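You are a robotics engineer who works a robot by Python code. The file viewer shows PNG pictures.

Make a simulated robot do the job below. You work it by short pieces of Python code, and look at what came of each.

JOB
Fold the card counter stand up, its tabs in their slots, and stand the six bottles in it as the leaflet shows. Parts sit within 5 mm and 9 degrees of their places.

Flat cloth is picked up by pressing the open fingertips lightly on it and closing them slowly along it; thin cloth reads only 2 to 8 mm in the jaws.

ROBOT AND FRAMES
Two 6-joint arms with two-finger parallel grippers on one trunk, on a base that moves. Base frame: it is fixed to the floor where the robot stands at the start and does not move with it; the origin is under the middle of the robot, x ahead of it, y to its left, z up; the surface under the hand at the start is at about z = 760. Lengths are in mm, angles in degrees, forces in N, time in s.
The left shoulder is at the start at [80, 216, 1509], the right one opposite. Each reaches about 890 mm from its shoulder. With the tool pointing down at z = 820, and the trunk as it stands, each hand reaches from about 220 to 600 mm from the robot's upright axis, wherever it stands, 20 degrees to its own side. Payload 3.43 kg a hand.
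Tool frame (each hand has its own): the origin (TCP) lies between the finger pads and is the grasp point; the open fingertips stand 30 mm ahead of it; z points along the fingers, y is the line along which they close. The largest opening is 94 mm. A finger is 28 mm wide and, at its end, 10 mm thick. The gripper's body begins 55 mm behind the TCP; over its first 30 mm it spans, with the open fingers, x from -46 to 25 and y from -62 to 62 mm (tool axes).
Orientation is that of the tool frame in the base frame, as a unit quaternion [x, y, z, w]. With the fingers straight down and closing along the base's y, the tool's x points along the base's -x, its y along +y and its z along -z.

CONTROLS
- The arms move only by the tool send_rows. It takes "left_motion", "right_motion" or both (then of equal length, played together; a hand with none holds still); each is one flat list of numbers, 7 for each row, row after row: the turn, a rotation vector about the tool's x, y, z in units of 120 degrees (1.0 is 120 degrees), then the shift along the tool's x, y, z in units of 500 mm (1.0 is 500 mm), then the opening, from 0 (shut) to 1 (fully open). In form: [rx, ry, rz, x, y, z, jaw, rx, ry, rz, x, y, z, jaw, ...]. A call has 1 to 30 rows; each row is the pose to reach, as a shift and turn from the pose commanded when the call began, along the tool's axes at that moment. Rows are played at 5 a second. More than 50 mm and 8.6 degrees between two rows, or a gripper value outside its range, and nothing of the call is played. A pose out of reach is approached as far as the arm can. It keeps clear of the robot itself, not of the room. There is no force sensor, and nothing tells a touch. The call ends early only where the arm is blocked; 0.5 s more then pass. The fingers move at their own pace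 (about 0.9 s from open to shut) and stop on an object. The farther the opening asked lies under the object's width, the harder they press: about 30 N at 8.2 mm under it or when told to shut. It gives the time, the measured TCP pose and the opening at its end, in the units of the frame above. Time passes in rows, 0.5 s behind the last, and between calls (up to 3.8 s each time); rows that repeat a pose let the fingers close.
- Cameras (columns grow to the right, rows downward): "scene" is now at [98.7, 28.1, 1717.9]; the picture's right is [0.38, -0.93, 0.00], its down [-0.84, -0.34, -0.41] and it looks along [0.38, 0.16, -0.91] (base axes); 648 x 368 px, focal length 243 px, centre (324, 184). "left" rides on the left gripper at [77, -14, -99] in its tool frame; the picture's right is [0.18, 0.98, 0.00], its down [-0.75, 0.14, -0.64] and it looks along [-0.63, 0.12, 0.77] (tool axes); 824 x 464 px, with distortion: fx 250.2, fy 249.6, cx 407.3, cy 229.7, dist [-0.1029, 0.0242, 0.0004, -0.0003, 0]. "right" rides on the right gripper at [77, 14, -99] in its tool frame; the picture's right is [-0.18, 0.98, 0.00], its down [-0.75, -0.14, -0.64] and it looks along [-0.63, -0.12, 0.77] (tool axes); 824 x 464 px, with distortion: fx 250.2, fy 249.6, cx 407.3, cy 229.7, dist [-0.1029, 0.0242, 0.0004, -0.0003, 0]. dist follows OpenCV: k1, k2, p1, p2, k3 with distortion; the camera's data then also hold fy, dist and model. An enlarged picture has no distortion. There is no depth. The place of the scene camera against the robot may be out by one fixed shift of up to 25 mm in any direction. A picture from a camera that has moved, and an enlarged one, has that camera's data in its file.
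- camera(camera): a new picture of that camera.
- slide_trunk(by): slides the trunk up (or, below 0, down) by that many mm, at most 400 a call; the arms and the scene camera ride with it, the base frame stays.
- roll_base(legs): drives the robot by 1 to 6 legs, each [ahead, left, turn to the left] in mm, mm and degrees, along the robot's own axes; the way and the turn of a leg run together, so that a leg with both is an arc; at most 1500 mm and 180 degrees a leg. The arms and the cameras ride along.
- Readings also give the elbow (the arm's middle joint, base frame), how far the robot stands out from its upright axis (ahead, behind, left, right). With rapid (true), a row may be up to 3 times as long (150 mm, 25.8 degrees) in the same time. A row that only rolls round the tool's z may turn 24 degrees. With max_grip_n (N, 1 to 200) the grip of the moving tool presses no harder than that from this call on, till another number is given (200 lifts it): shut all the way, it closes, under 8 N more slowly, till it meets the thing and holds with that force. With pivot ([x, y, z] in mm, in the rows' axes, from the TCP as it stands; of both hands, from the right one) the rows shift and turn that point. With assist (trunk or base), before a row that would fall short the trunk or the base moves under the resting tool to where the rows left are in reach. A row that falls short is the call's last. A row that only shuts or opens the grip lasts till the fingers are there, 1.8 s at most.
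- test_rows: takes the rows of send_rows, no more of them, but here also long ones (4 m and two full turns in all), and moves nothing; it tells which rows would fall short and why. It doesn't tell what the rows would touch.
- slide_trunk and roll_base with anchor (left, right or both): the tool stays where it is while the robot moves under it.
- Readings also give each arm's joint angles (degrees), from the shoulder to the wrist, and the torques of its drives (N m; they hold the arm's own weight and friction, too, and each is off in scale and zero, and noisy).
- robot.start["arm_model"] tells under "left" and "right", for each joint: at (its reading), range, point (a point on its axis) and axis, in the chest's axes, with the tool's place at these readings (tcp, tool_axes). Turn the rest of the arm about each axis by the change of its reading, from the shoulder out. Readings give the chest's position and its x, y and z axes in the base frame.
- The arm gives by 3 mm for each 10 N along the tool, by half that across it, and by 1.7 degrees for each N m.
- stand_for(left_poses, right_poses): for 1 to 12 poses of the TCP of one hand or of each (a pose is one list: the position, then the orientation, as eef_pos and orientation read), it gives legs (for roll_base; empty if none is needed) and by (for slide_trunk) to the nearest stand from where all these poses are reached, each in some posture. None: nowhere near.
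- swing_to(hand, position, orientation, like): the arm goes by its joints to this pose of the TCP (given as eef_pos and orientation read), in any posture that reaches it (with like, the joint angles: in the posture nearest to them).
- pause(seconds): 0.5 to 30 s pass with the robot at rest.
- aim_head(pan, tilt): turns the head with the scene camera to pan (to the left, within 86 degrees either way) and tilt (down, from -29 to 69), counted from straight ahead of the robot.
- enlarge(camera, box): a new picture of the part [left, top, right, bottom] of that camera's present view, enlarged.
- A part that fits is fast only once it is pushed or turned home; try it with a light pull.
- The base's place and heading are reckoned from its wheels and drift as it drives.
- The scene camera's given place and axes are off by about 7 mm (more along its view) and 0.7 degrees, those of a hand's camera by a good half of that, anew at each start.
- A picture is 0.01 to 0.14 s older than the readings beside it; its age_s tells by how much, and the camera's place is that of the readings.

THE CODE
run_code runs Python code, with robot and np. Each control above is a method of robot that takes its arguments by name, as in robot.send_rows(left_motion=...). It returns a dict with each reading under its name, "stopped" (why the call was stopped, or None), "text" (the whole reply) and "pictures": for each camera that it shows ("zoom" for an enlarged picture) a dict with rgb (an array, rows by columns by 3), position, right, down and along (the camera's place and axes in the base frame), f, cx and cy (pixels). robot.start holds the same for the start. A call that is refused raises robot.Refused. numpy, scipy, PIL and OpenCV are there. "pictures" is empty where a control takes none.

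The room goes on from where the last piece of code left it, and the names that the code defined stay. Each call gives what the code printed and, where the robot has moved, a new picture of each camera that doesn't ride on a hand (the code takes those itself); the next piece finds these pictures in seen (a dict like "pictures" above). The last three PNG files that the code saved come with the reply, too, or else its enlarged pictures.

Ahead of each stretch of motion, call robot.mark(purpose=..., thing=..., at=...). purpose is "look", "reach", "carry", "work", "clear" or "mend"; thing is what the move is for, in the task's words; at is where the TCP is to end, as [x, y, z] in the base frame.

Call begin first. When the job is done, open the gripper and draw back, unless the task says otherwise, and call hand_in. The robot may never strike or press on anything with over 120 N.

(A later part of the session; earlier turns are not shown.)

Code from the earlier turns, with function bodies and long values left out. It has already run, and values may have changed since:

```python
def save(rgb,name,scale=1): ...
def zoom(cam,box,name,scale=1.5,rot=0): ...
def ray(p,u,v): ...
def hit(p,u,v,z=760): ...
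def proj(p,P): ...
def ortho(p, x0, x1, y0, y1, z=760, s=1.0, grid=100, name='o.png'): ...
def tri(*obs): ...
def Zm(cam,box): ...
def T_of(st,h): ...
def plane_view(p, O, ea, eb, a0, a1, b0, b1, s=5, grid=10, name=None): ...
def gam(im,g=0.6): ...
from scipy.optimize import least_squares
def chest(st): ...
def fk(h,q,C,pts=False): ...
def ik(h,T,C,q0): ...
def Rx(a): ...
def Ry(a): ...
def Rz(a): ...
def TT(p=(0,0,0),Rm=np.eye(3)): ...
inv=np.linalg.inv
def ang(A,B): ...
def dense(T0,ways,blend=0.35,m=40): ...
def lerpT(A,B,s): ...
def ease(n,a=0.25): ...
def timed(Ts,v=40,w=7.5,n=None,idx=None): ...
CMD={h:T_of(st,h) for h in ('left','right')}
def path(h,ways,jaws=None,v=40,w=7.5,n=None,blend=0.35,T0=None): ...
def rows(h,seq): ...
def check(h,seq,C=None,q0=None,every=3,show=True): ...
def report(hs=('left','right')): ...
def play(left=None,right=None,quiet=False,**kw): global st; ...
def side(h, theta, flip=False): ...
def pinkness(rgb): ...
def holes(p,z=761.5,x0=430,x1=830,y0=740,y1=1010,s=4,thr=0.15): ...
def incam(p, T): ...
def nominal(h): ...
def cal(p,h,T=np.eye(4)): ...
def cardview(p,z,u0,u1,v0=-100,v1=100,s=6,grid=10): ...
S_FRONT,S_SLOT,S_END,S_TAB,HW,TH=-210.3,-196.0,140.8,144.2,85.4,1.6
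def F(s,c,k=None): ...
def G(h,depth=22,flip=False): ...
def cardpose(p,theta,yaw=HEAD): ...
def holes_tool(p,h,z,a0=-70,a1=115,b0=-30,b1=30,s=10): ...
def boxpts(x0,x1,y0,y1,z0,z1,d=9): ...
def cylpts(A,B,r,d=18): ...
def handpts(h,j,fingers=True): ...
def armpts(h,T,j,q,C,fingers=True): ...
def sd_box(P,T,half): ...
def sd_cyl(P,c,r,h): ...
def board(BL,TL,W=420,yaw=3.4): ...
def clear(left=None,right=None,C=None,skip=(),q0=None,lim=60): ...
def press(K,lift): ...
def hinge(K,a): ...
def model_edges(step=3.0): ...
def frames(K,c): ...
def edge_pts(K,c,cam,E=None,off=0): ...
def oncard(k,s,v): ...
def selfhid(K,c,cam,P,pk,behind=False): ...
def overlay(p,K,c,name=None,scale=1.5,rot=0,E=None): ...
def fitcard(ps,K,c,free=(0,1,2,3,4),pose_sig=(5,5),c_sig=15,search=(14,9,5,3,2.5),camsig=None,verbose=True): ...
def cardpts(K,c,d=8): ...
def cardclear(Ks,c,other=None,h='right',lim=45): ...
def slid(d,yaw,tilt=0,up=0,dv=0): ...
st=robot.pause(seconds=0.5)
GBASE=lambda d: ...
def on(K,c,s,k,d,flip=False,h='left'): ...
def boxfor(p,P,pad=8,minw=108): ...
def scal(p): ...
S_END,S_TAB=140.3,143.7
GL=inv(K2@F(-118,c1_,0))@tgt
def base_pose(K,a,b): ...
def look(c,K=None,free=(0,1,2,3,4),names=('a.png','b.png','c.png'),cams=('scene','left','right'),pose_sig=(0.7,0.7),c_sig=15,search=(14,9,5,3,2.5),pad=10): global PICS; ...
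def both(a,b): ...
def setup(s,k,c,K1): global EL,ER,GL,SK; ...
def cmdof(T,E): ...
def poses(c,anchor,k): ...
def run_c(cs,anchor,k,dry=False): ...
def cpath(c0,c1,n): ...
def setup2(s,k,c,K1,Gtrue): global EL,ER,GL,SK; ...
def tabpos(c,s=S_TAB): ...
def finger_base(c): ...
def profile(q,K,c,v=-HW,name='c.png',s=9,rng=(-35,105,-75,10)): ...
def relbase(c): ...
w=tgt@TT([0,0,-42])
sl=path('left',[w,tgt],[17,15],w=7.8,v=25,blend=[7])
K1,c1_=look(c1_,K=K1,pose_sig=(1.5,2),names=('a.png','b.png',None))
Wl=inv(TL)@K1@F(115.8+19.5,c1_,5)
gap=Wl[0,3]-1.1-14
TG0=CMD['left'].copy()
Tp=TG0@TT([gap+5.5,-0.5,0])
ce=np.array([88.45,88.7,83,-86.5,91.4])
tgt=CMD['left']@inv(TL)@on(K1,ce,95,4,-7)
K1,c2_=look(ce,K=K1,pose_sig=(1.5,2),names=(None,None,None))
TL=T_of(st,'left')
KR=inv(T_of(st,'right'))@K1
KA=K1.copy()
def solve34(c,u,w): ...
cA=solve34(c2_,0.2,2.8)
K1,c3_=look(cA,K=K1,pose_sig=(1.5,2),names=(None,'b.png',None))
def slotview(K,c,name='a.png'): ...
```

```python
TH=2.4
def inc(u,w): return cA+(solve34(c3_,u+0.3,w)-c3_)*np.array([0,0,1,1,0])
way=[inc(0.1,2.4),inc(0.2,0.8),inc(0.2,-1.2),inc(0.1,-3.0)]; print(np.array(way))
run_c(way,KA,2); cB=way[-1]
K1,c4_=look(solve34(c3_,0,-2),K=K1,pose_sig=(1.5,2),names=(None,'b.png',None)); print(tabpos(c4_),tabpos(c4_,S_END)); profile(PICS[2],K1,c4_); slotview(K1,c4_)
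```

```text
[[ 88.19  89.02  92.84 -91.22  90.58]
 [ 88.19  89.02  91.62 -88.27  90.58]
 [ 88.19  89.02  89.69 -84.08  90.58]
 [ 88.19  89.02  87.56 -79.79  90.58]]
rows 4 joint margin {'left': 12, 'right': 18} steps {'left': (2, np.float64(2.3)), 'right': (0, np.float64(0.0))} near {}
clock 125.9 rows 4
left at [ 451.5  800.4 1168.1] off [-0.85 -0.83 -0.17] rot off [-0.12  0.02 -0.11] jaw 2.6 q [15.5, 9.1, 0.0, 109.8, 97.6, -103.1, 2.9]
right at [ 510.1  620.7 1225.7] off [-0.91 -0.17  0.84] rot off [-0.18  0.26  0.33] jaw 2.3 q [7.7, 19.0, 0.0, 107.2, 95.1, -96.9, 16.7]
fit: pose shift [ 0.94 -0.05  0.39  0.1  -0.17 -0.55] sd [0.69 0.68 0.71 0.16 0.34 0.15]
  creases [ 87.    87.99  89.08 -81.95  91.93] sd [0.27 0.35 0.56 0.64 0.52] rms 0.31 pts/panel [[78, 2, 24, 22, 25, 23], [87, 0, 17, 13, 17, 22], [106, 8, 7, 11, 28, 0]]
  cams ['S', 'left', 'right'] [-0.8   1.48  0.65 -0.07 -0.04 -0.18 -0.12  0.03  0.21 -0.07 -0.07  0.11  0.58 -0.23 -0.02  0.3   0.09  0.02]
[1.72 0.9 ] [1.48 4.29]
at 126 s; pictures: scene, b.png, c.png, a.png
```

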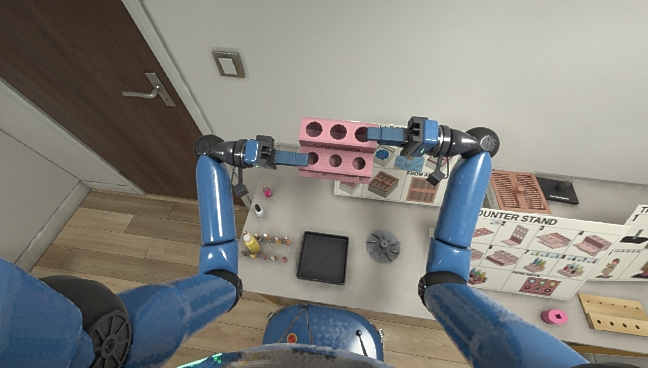

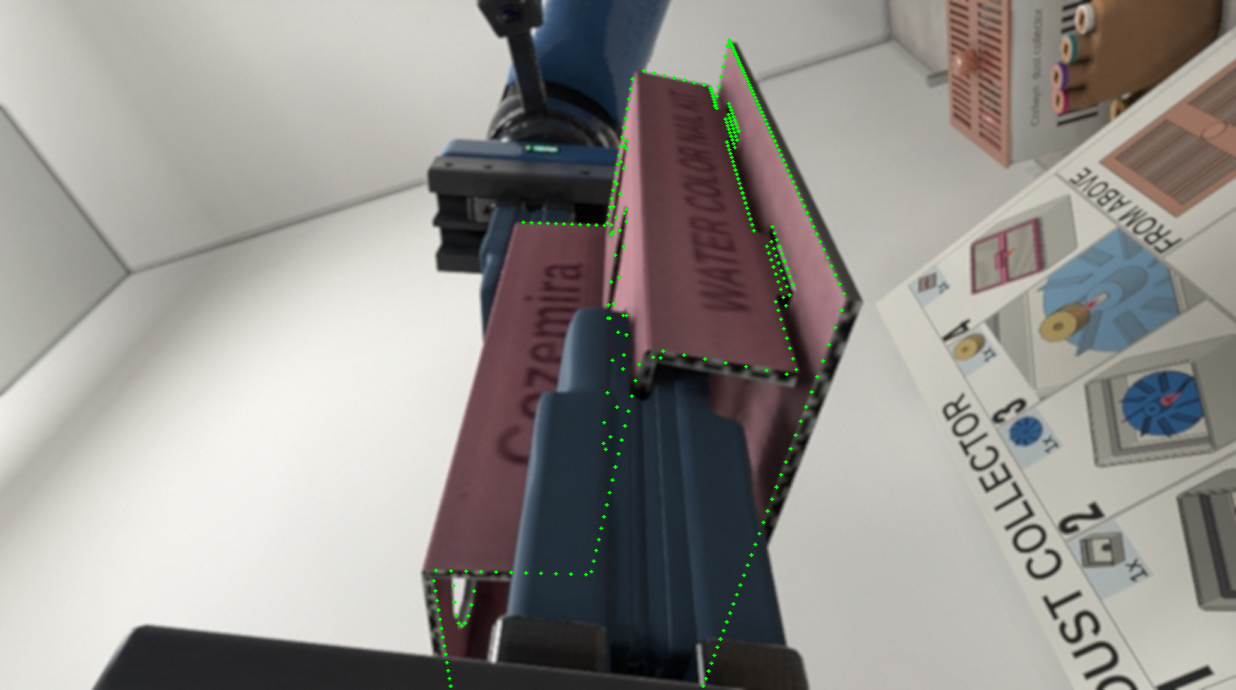

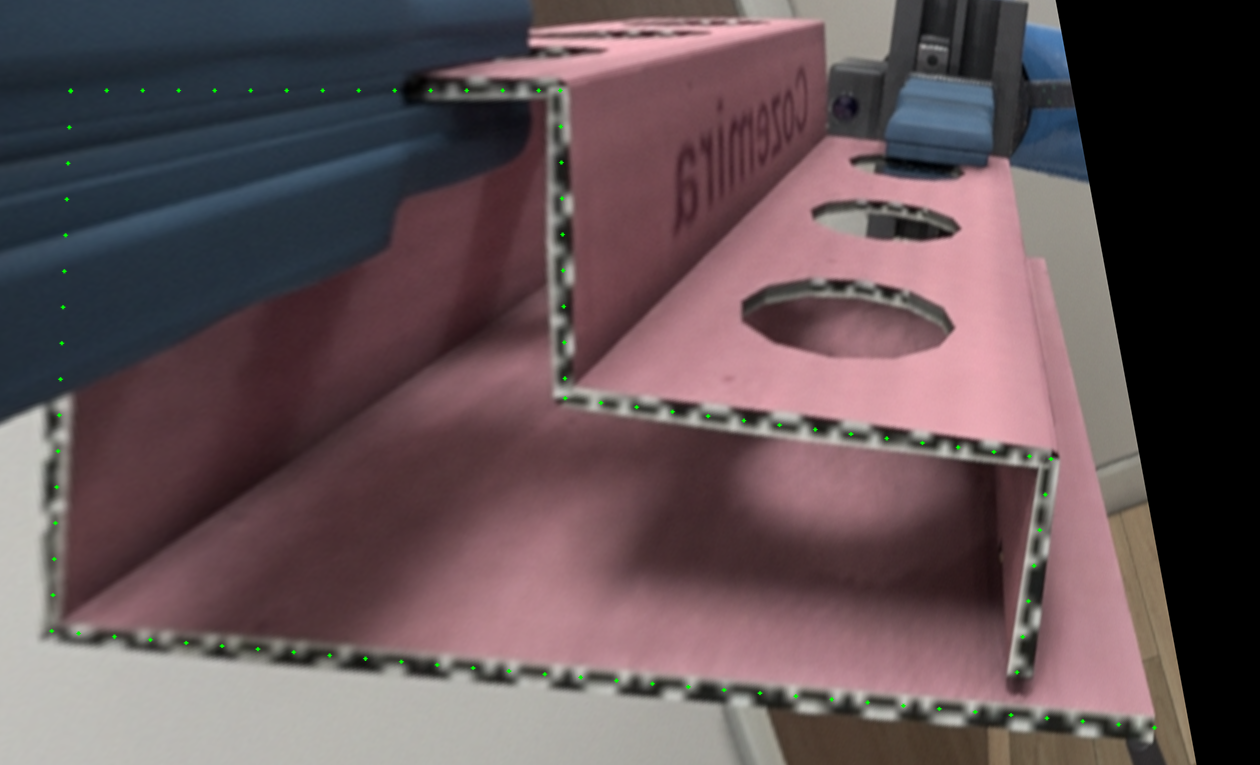

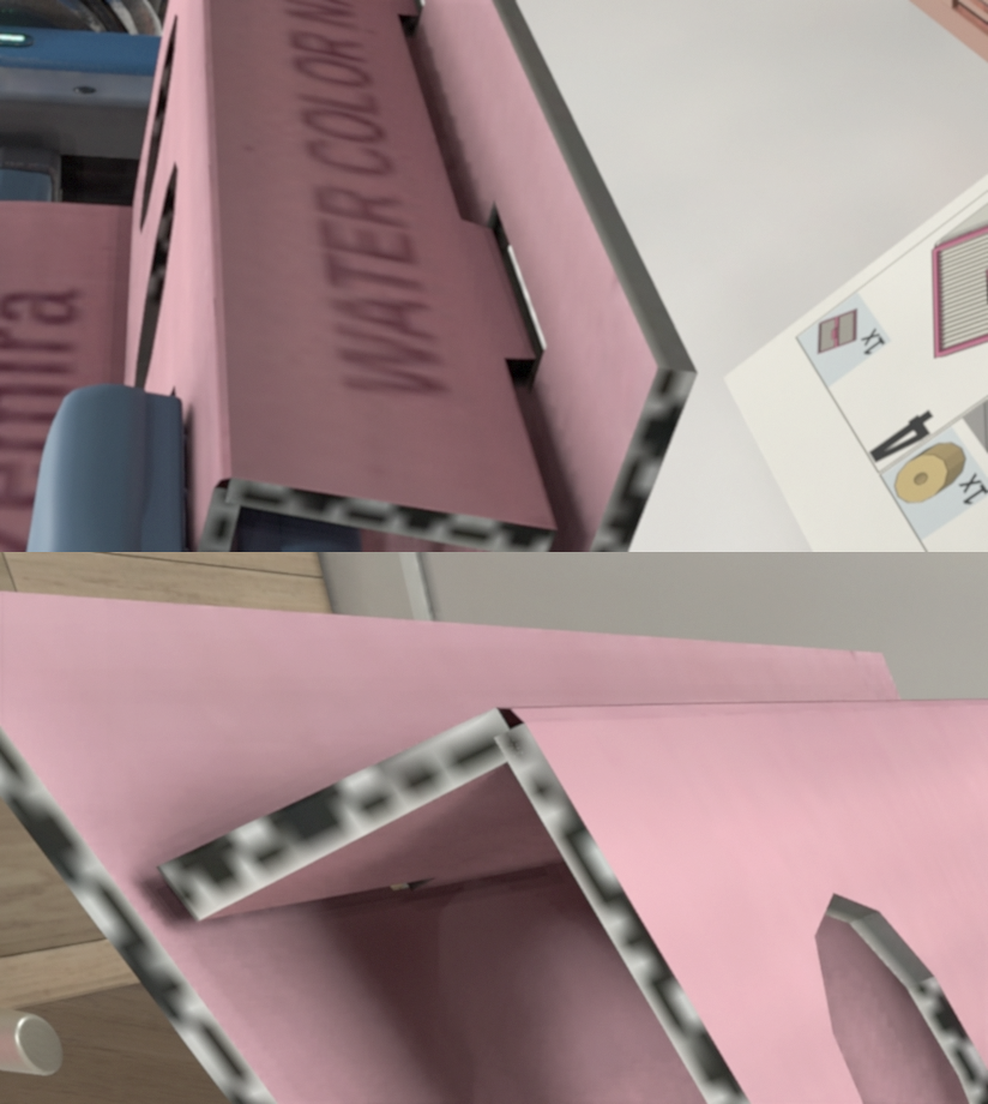

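```python
cC=np.array([88.19,89.02,89.4,-87.9,90.58])
robot.mark(purpose='mend',thing='card counter stand: tabs missed their slots',at=poses(cC,KA,2)[0][0][:3,3].tolist())
run_c(cpath(cB,cC,3),KA,2)
K1,c5_=look([87,88,89,-87.5,91.9],K=K1,pose_sig=(1.5,2),names=(None,None,None)); print(tabpos(c5_))
TL=T_of(st,'left'); KR=inv(T_of(st,'right'))@K1
tgt=CMD['left']@inv(TL)@on(K1,c5_,-122,0,20,True)
T0_=CMD['left'].copy()
sl=[(T0_,13)]+[(T,j) for T,j in path('left',[T0_@TT([0,0,-36]),tgt@TT([0,0,-64]),tgt],[14,22,18],v=24,blend=[10,10])]
sl=[(T,max(j,13)) for T,j in sl]
clear(sl,None); print([d['hand'] for d in cardclear([CMD['right']@KR]*len(sl),c5_,sl,'left')])
robot.mark(purpose='mend',thing='card counter stand: base panel',at=tgt[:3,3].tolist())
play(sl+[(tgt,0)]*3)
K1,c6_=look(c5_,K=K1,pose_sig=(1.5,2),names=(None,'b.png',None)); print(tabpos(c6_),tabpos(c6_,S_END)); profile(PICS[2],K1,c6_); slotview(K1,c6_)
```

```text
rows 3 joint margin {'left': 12, 'right': 18} steps {'left': (2, np.float64(2.7)), 'right': (0, np.float64(0.0))} near {}
clock 126.8 rows 3
left at [ 450.9  801.5 1170.9] off [-0.84  0.32 -1.27] rot off [ 0.2  -0.19 -0.34] jaw 2.6 q [15.6, 9.5, 0.0, 110.3, 97.8, -103.4, 9.8]
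right at [ 510.3  620.9 1226. ] off [-0.71  0.03  1.14] rot off [-0.04  0.12  0.03] jaw 2.3 q [7.6, 18.8, 0.0, 107.3, 95.1, -96.5, 16.7]
fit: pose shift [-0.33  0.32 -0.04  0.07  0.02  0.3 ] sd [0.69 0.69 0.71 0.16 0.35 0.15]
  creases [ 87.1   87.75  89.29 -87.91  92.28] sd [0.28 0.36 0.61 0.64 0.8 ] rms 0.29 pts/panel [[62, 2, 24, 22, 24, 14], [93, 0, 14, 12, 17, 15], [112, 8, 7, 11, 28, 0]]
  cams ['S', 'left', 'right'] [-0.56  1.45  0.33 -0.14 -0.01 -0.1  -0.19 -0.23  0.44 -0.32 -0.07  0.08  0.16 -0.15 -0.56  0.35  0.03  0.03]
[-0.95  6.58]
rows 10 joint margin {'left': 8, 'right': 18} steps {'left': (22, np.float64(1.3)), 'right': (0, np.float64(0.0))} near {}
[5, 5, 5, 13, 13, 14, 8, 7, 7, 7]
clock 130.5 rows 13
left at [ 516.4  778.7 1165. ] off [-0.71 -0.1  -0.77] rot off [ 0.23 -0.11 -0.02] jaw 6.6 q [10.2, 17.5, 0.0, 97.8, 94.3, -99.0, 1.1]
fit: pose shift [ 0.53 -0.34 -0.14 -0.24 -0.34 -0.23] sd [0.66 0.66 0.68 0.15 0.31 0.15]
  creases [ 86.74  88.62  88.46 -87.31  90.88] sd [0.25 0.3  0.55 0.58 0.53] rms 0.31 pts/panel [[76, 2, 24, 22, 34, 14], [106, 14, 26, 4, 23, 32], [103, 8, 9, 11, 41, 0]]
  cams ['S', 'left', 'right'] [-0.58  0.72  0.47 -0.11  0.03 -0.05  0.03  0.62  0.16 -0.17 -0.13 -0.09  0.3  -0.56 -0.21  0.19  0.13  0.17]
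[-1.37  5.86] [-1.21  9.26]
at 131 s; pictures: scene, b.png, c.png, a.png
```

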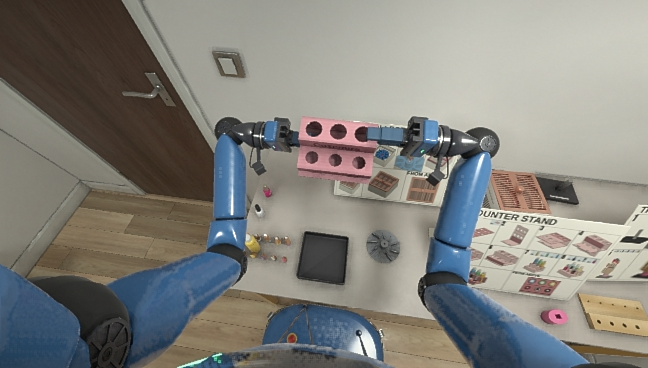

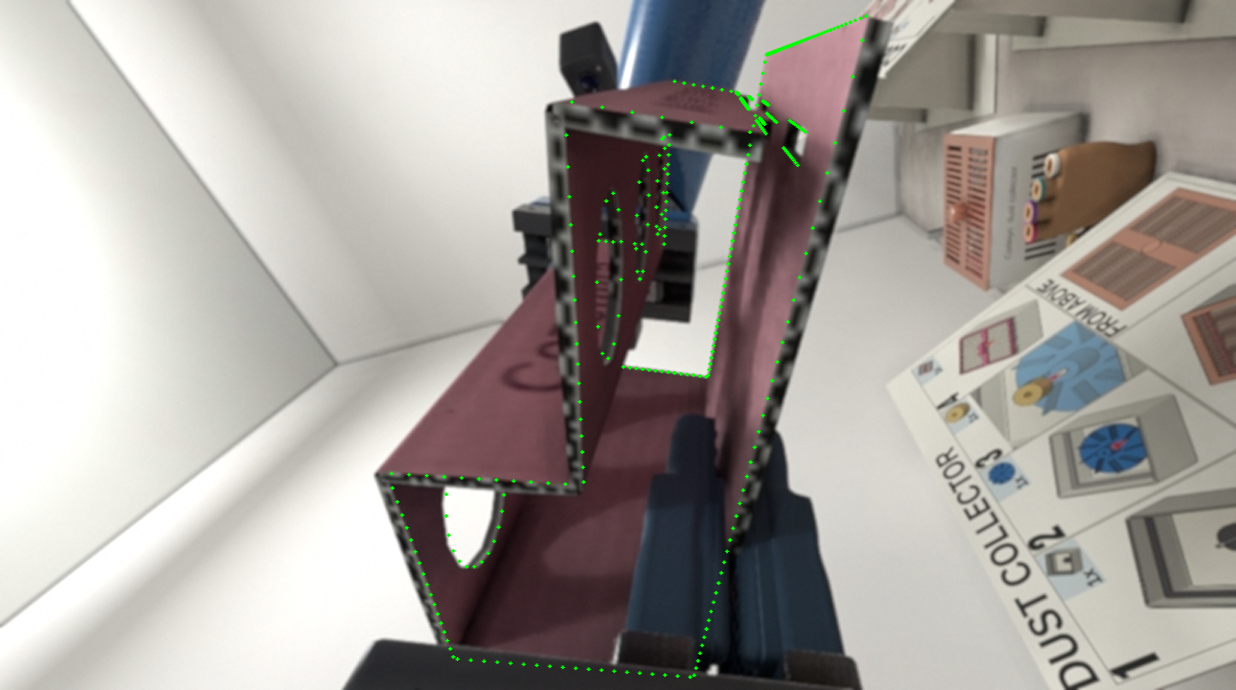

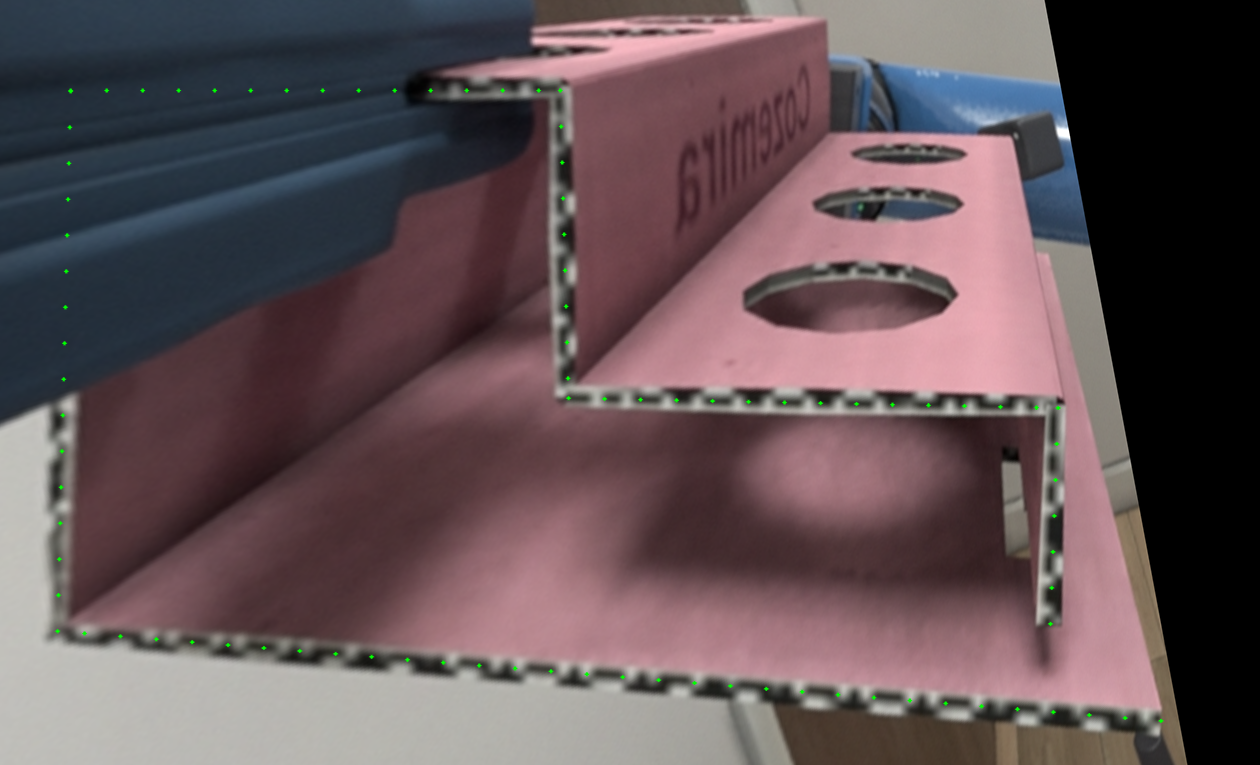

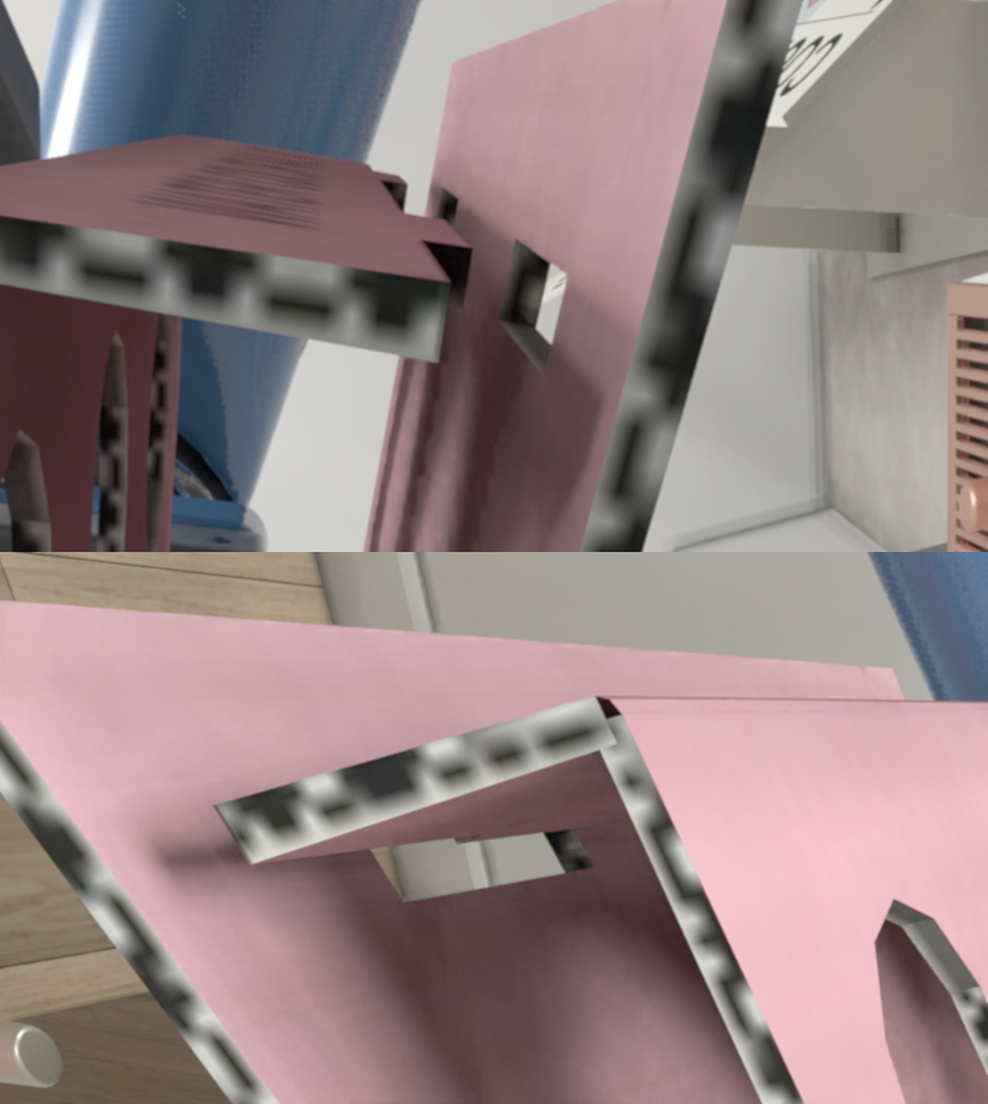

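```python
import inspect
print(K1, c6_, tabpos(c6_))
```

```text
[[  -0.94   -0.07    0.34  503.37]
 [  -0.06    1.      0.03  712.05]
 [  -0.34    0.     -0.94 1225.77]
 [   0.      0.      0.      1.  ]] [ 86.74  88.62  88.46 -87.31  90.88] [-1.37  5.86]
at 131 s; pictures: none, as the robot has not moved
```

```python
K2,c7_=look(c6_,K=K1,names=('a.png',None,'c.png'))
print(np.round(K2,2),c7_,tabpos(c7_))
slotview(K2,c7_,'b.png')
```

```text
fit: pose shift [ 0.05 -0.03 -0.02  0.01  0.01 -0.01] sd [0.51 0.5  0.52 0.15 0.29 0.15]
  creases [ 86.8   88.57  88.4  -87.23  91.04] sd [0.24 0.3  0.56 0.58 0.56] rms 0.30 pts/panel [[76, 2, 24, 22, 34, 14], [106, 14, 25, 4, 18, 32], [104, 8, 9, 11, 41, 0]]
  cams ['S', 'left', 'right'] [-0.67  0.61  0.46 -0.11  0.02 -0.04 -0.01  0.5   0.17 -0.17 -0.12 -0.1   0.23 -0.53 -0.25  0.19  0.13  0.16]
[[  -0.94   -0.07    0.34  503.32]
 [  -0.06    1.      0.03  712.02]
 [  -0.34    0.     -0.94 1225.77]
 [   0.      0.      0.      1.  ]] [ 86.8   88.57  88.4  -87.23  91.04] [-1.35  5.8 ]
at 131 s; pictures: a.png, c.png, b.png
```

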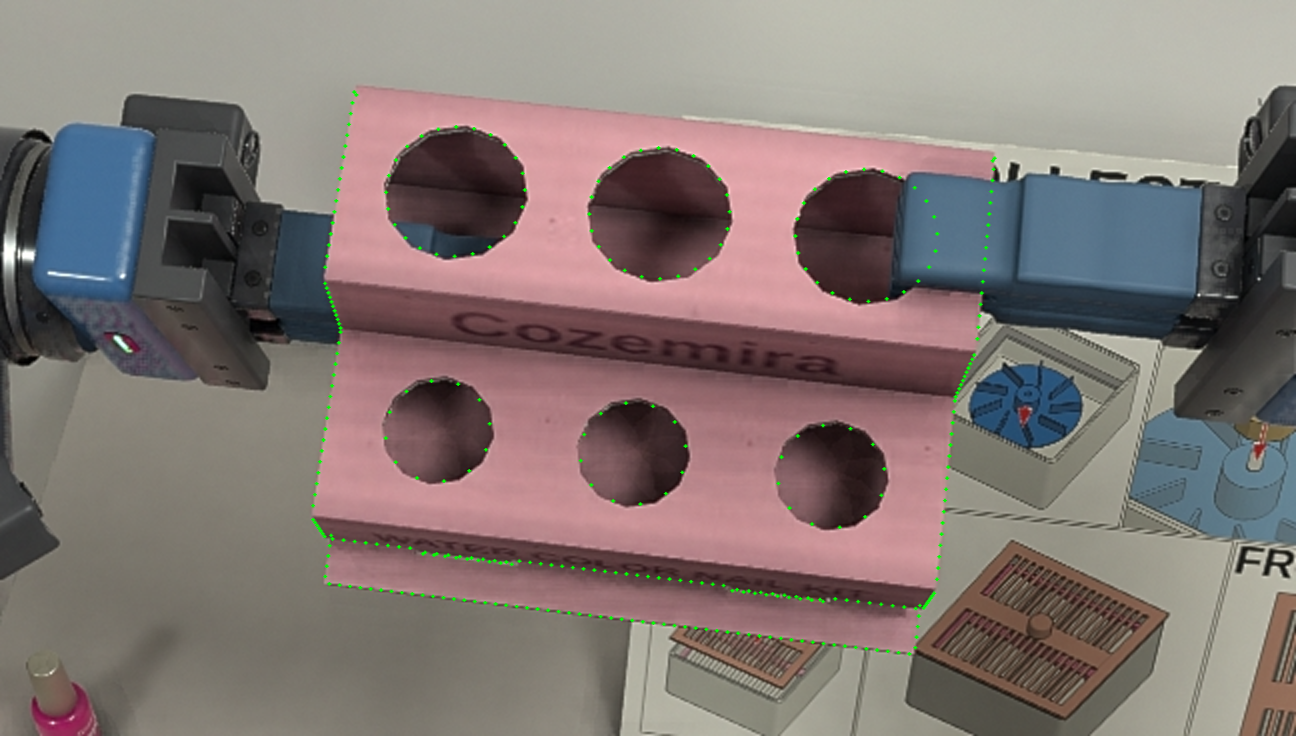

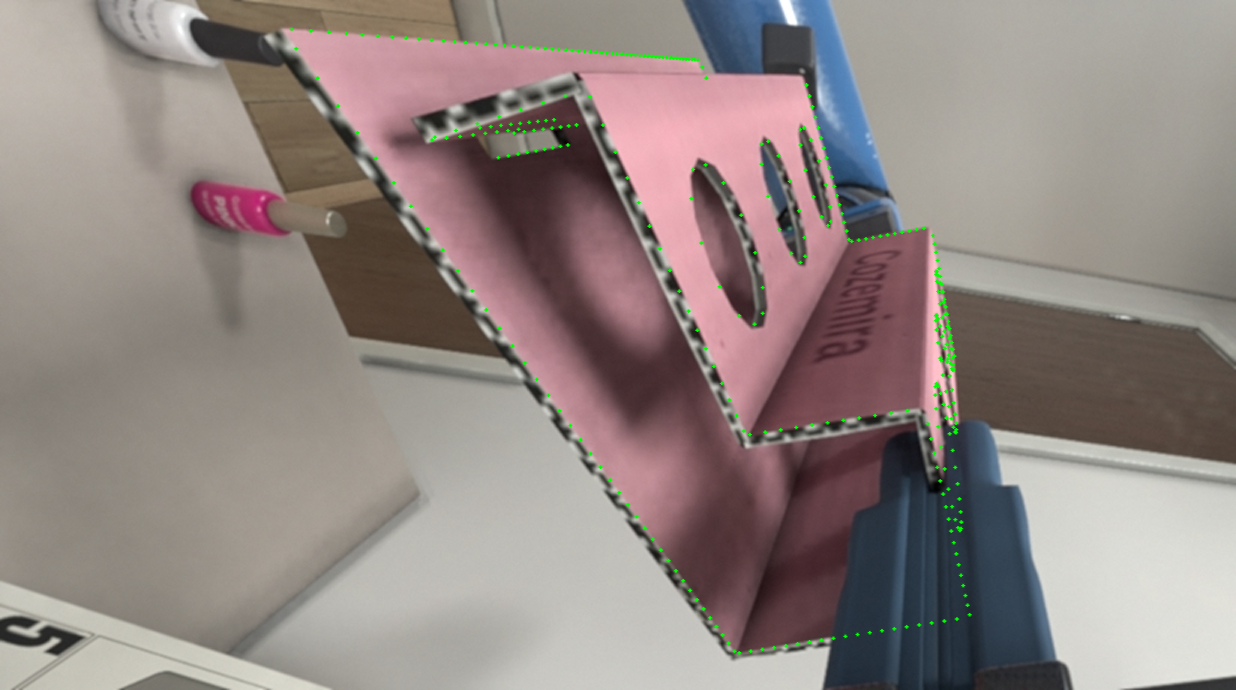

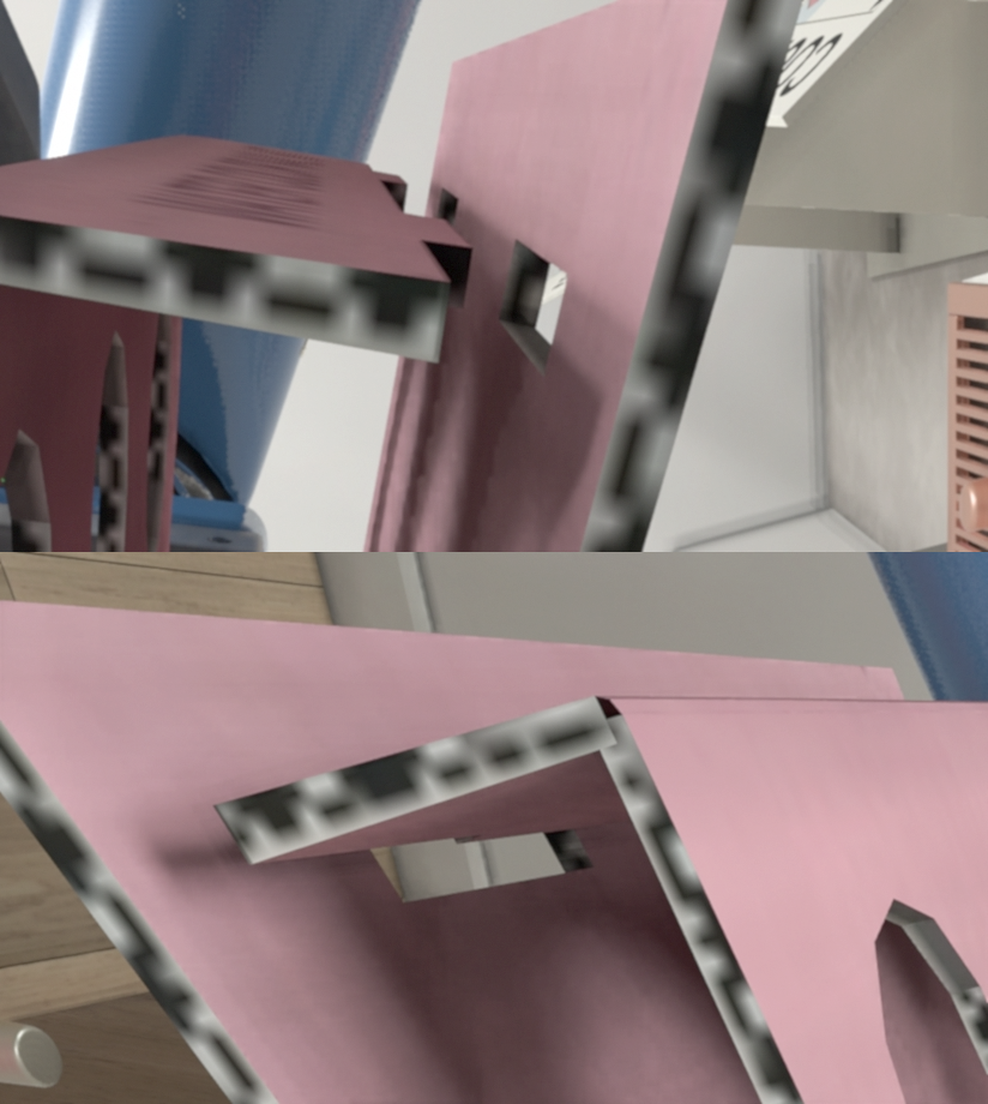

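```python
def solve12(c,u,w):
    f=lambda x: tabpos([x[0],x[1],c[2],c[3],c[4]])-[u,w]
    x=least_squares(f,c[0:2]).x; return np.array([x[0],x[1],c[2],c[3],c[4]])
KR=inv(T_of(st,'right'))@K2; setup(-122,0,c7_,K2)
ca=solve12(c7_,0,2.5); cb=solve12(c7_,0,-2.5); print(ca,cb)
for c in (ca,cb):
    (Tl,_),(Tr,_)=poses(c,K2,2); print(Tl[:3,3]-CMD['left'][:3,3],ang(Tl,CMD['left']),Tr[:3,3]-CMD['right'][:3,3])
```

```text
[ 87.08  89.98  88.4  -87.23  91.04] [ 89.71  89.98  88.4  -87.23  91.04]
[-1.78 -0.12  0.37] 1.6884071930299913 [-0.  0.  0.]
[-2.36 -0.16  1.77] 4.323443088490215 [-0.  0.  0.]
at 131 s; pictures: none, as the robot has not moved
```

```python
(Tl,_),_=poses(ca,K2,2)
robot.mark(purpose='work',thing='card counter stand: tabs into their slots',at=list(map(float,Tl[:3,3])))
cs=cpath(c7_,ca,4); sl=[poses(c,K2,2)[0] for c in cs]
play(left=sl)
K3,c8_=look(ca,K=K2,names=('a.png',None,None))
print(np.round(K3,2),c8_,tabpos(c8_))
slotview(K3,c8_,'b.png')
```

```text
clock 131.6 rows 4
left at [ 514.5  778.7 1164.7] off [-0.83  0.02 -1.44] rot off [ 0.03 -0.05 -0.  ] jaw 6.6 q [10.3, 16.9, 0.0, 98.5, 94.4, -98.9, 3.0]
fit: pose shift [ 0.09 -0.01  0.16  0.08 -0.01 -0.05] sd [0.51 0.5  0.52 0.15 0.29 0.15]
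  creases [ 86.68  90.36  88.78 -87.7   91.16] sd [0.25 0.29 0.53 0.59 0.65] rms 0.27 pts/panel [[82, 2, 24, 22, 34, 14], [110, 13, 24, 4, 11, 18], [99, 9, 8, 11, 41, 0]]
  cams ['S', 'left', 'right'] [-0.29  1.05  0.47 -0.11  0.02 -0.1  -0.27  0.35  0.41 -0.1  -0.19 -0.11  0.38 -0.49 -0.11  0.19  0.06  0.13]
[[  -0.94   -0.07    0.34  503.29]
 [  -0.06    1.      0.02  712.01]
 [  -0.34    0.     -0.94 1225.59]
 [   0.      0.      0.      1.  ]] [ 86.68  90.36  88.78 -87.7   91.16] [0.64 2.58]
at 132 s; pictures: scene, a.png, b.png
```

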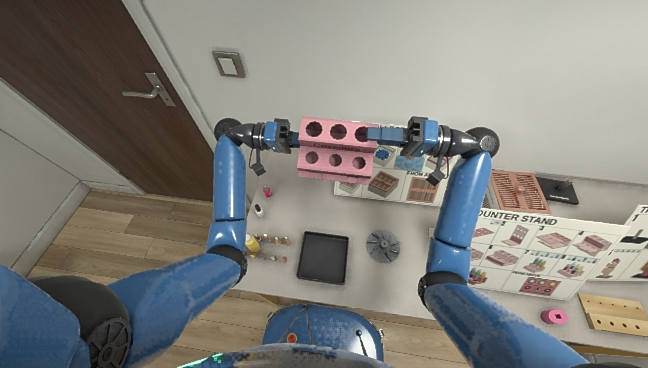

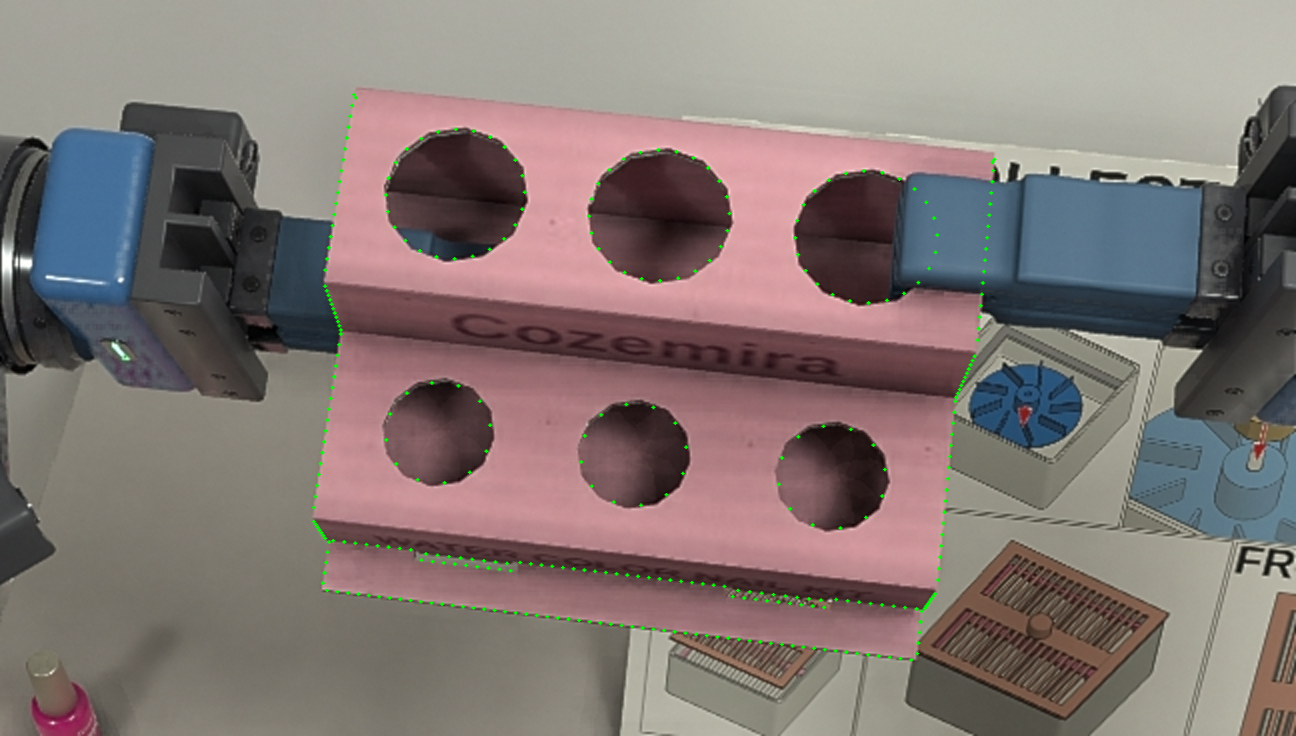

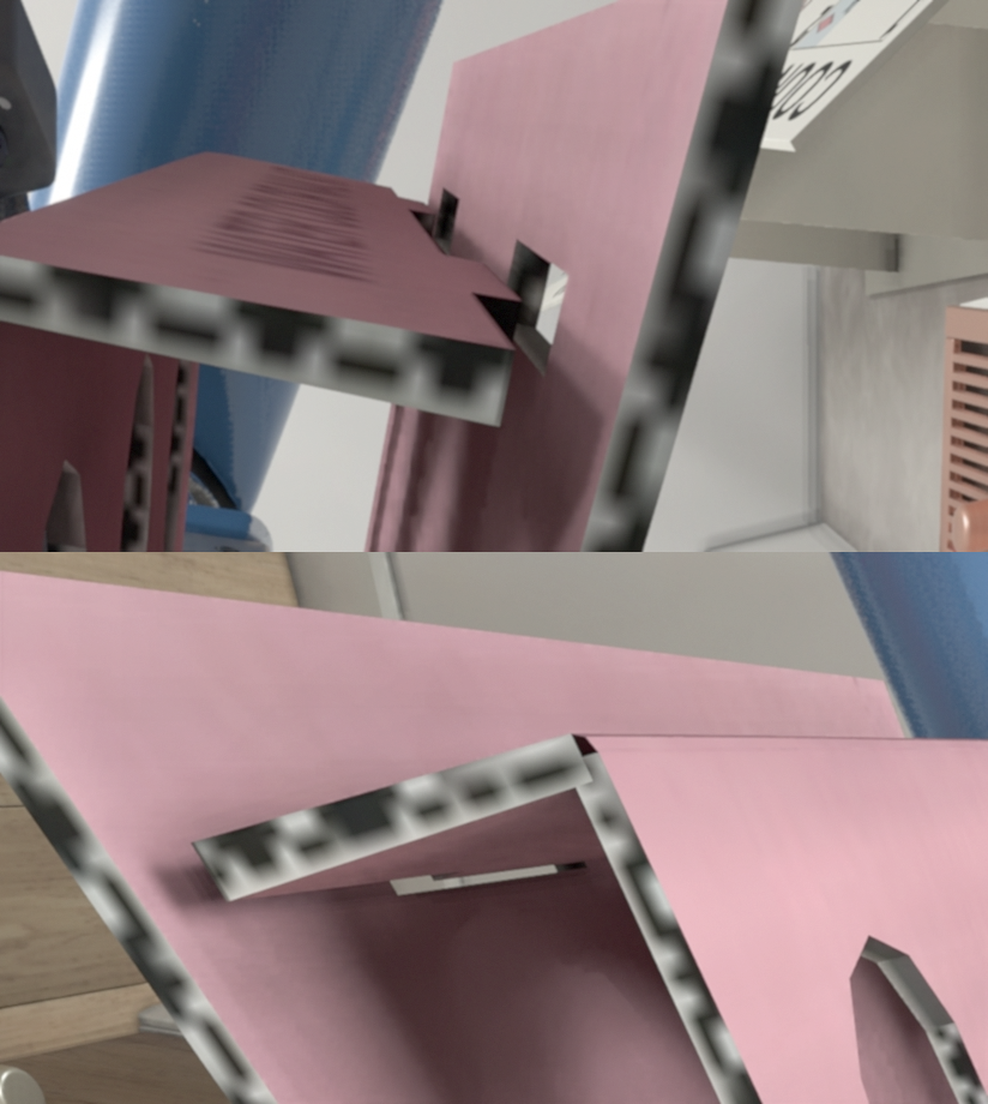

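```python
KR=inv(T_of(st,'right'))@K3; setup(-122,0,c8_,K3)
cm=solve12(c8_,-0.1,1.2); cb=solve12(c8_,-0.1,-3.0); print(cm,cb)
cs=[(c8_+cm)/2,cm,cm+(cb-cm)*0.35,cm+(cb-cm)*0.7,cb]
sl=[poses(c,K3,2)[0] for c in cs]
for T,_ in sl: print(T[:3,3]-CMD['left'][:3,3],ang(T,CMD['left']))
robot.mark(purpose='work',thing='card counter stand: tabs into their slots',at=list(map(float,sl[-1][0][:3,3])))
play(left=sl)
K4,c9_=look(cb,K=K3,names=('a.png',None,None))
print(np.round(K4,2),c9_,tabpos(c9_))
slotview(K4,c9_,'b.png')
```

```text
[ 88.11  89.68  88.78 -87.7   91.16] [ 90.35  89.64  88.78 -87.7   91.16]
[0.25 0.02 0.32] 0.3743011965739694
[0.5  0.03 0.64] 0.7486023931479244
[0.34 0.02 1.05] 1.522717053409963
[0.18 0.01 1.46] 2.296831713672001
[0.05 0.   1.82] 2.9603585653251736
clock 132.7 rows 5
left at [ 514.6  777.6 1166.4] off [-0.78 -1.08 -1.56] rot off [ 0.15 -0.29 -0.09] jaw 6.6 q [10.2, 17.1, 0.0, 98.8, 94.3, -99.0, 6.1]
fit: pose shift [-0.13 -0.5   0.17 -0.15  0.08  0.14] sd [0.51 0.51 0.52 0.15 0.28 0.15]
  creases [ 89.32  90.19  88.66 -87.54  92.76] sd [0.25 0.29 0.54 0.59 0.73] rms 0.32 pts/panel [[81, 2, 24, 22, 34, 19], [94, 20, 25, 5, 7, 2], [110, 9, 7, 11, 41, 0]]
  cams ['S', 'left', 'right'] [-0.17  0.55 -0.09 -0.06  0.01 -0.11 -0.59  1.08 -0.06 -0.26 -0.13 -0.02  0.19 -0.18  0.31  0.36  0.01  0.14]
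[[  -0.94   -0.07    0.34  503.5 ]
 [  -0.06    1.      0.03  711.52]
 [  -0.34    0.     -0.94 1225.47]
 [   0.      0.      0.      1.  ]] [ 89.32  90.19  88.66 -87.54  92.76] [ 1.18 -2.06]
at 133 s; pictures: scene, a.png, b.png
```

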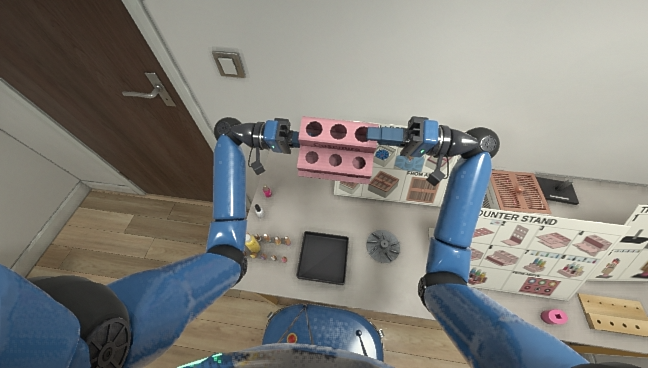

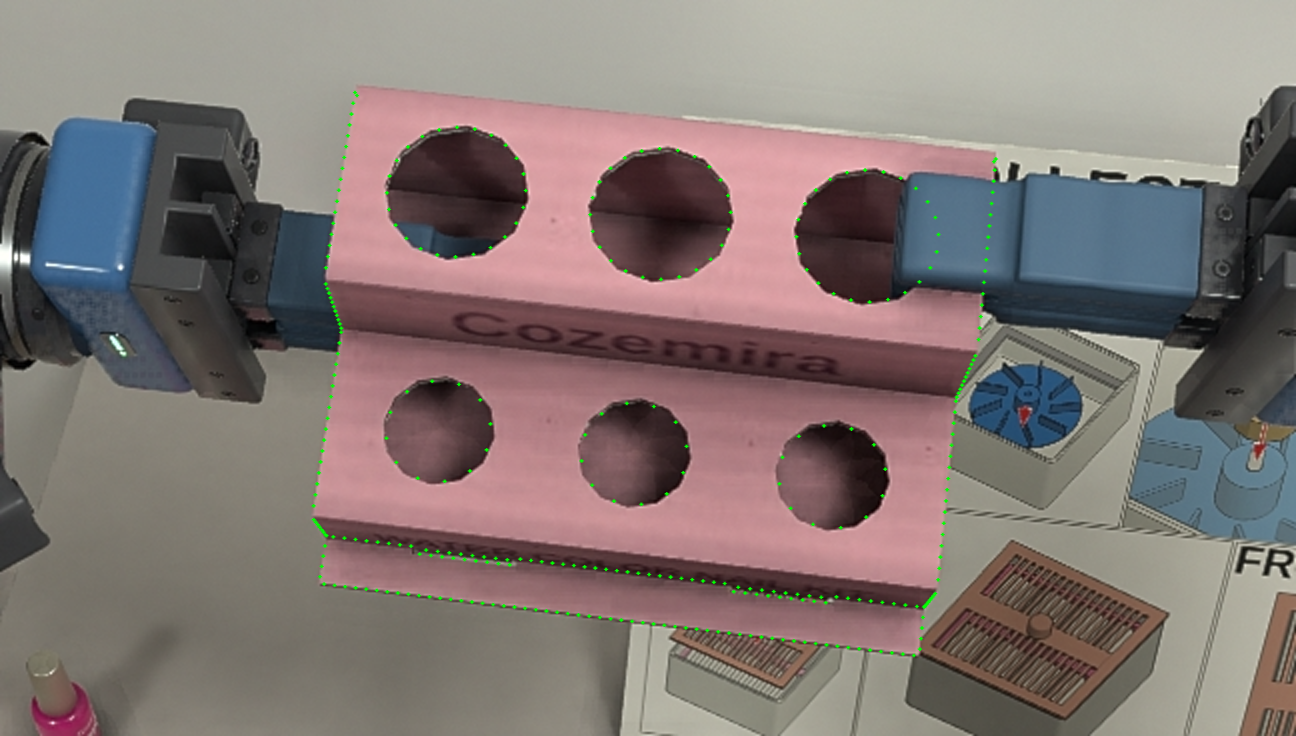

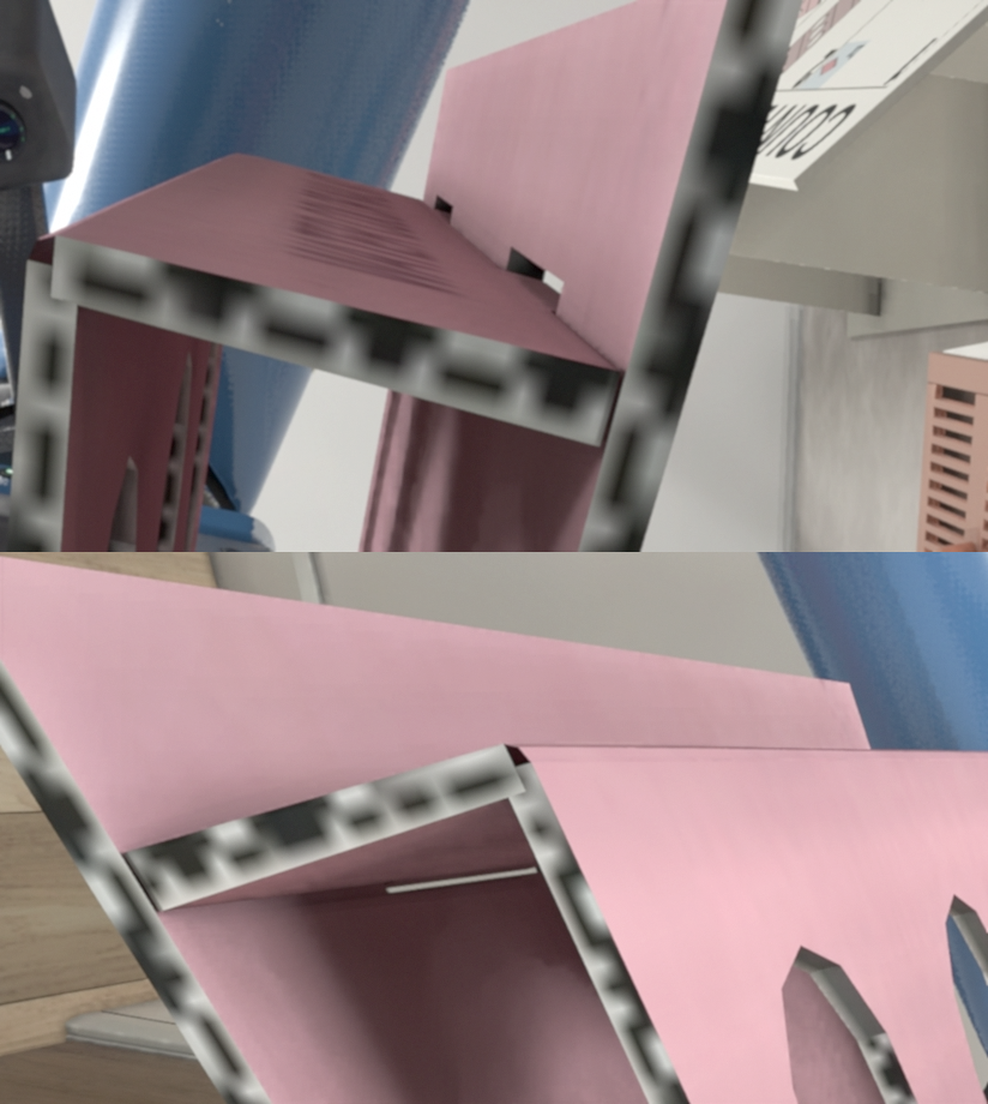

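```python
KR=inv(T_of(st,'right'))@K4; setup(-122,0,c9_,K4)
d=np.array([1.,0,0,0,0])
cs=[c9_+d*x for x in (0.8,1.6,1.6,0.8,0.0)]
sl=[poses(c,K4,2)[0] for c in cs]
robot.mark(purpose='work',thing='card counter stand: press the tabs home, light pull',at=list(map(float,sl[-1][0][:3,3])))
play(left=sl)
K5,c10_=look(c9_,K=K4,names=('a.png',None,None))
print(np.round(K5,2),c10_,tabpos(c10_))
slotview(K5,c10_,'b.png')
```

```text
clock 133.8 rows 5
left at [ 515.   777.6 1166.5] off [-0.38 -1.08 -1.46] rot off [ 0.21  0.04 -0.08] jaw 6.6 q [10.2, 17.2, 0.0, 98.6, 94.4, -99.1, 6.5]
fit: pose shift [-0.14 -0.38  0.09 -0.09  0.17  0.09] sd [0.51 0.51 0.52 0.16 0.28 0.15]
  creases [ 89.61  89.97  89.43 -88.2   90.42] sd [0.26 0.3  0.57 0.63 0.77] rms 0.31 pts/panel [[81, 2, 24, 22, 34, 14], [87, 20, 23, 6, 8, 4], [110, 9, 6, 11, 41, 0]]
  cams ['S', 'left', 'right'] [-0.24  0.79 -0.17 -0.12  0.02 -0.1  -0.6   1.14  0.06 -0.31 -0.07 -0.13  0.25 -0.51  0.04  0.39 -0.05  0.21]
[[  -0.94   -0.06    0.33  503.68]
 [  -0.06    1.      0.03  711.15]
 [  -0.33    0.01   -0.94 1225.43]
 [   0.      0.      0.      1.  ]] [ 89.61  89.97  89.43 -88.2   90.42] [ 0.32 -2.35]
at 134 s; pictures: scene, a.png, b.png
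```

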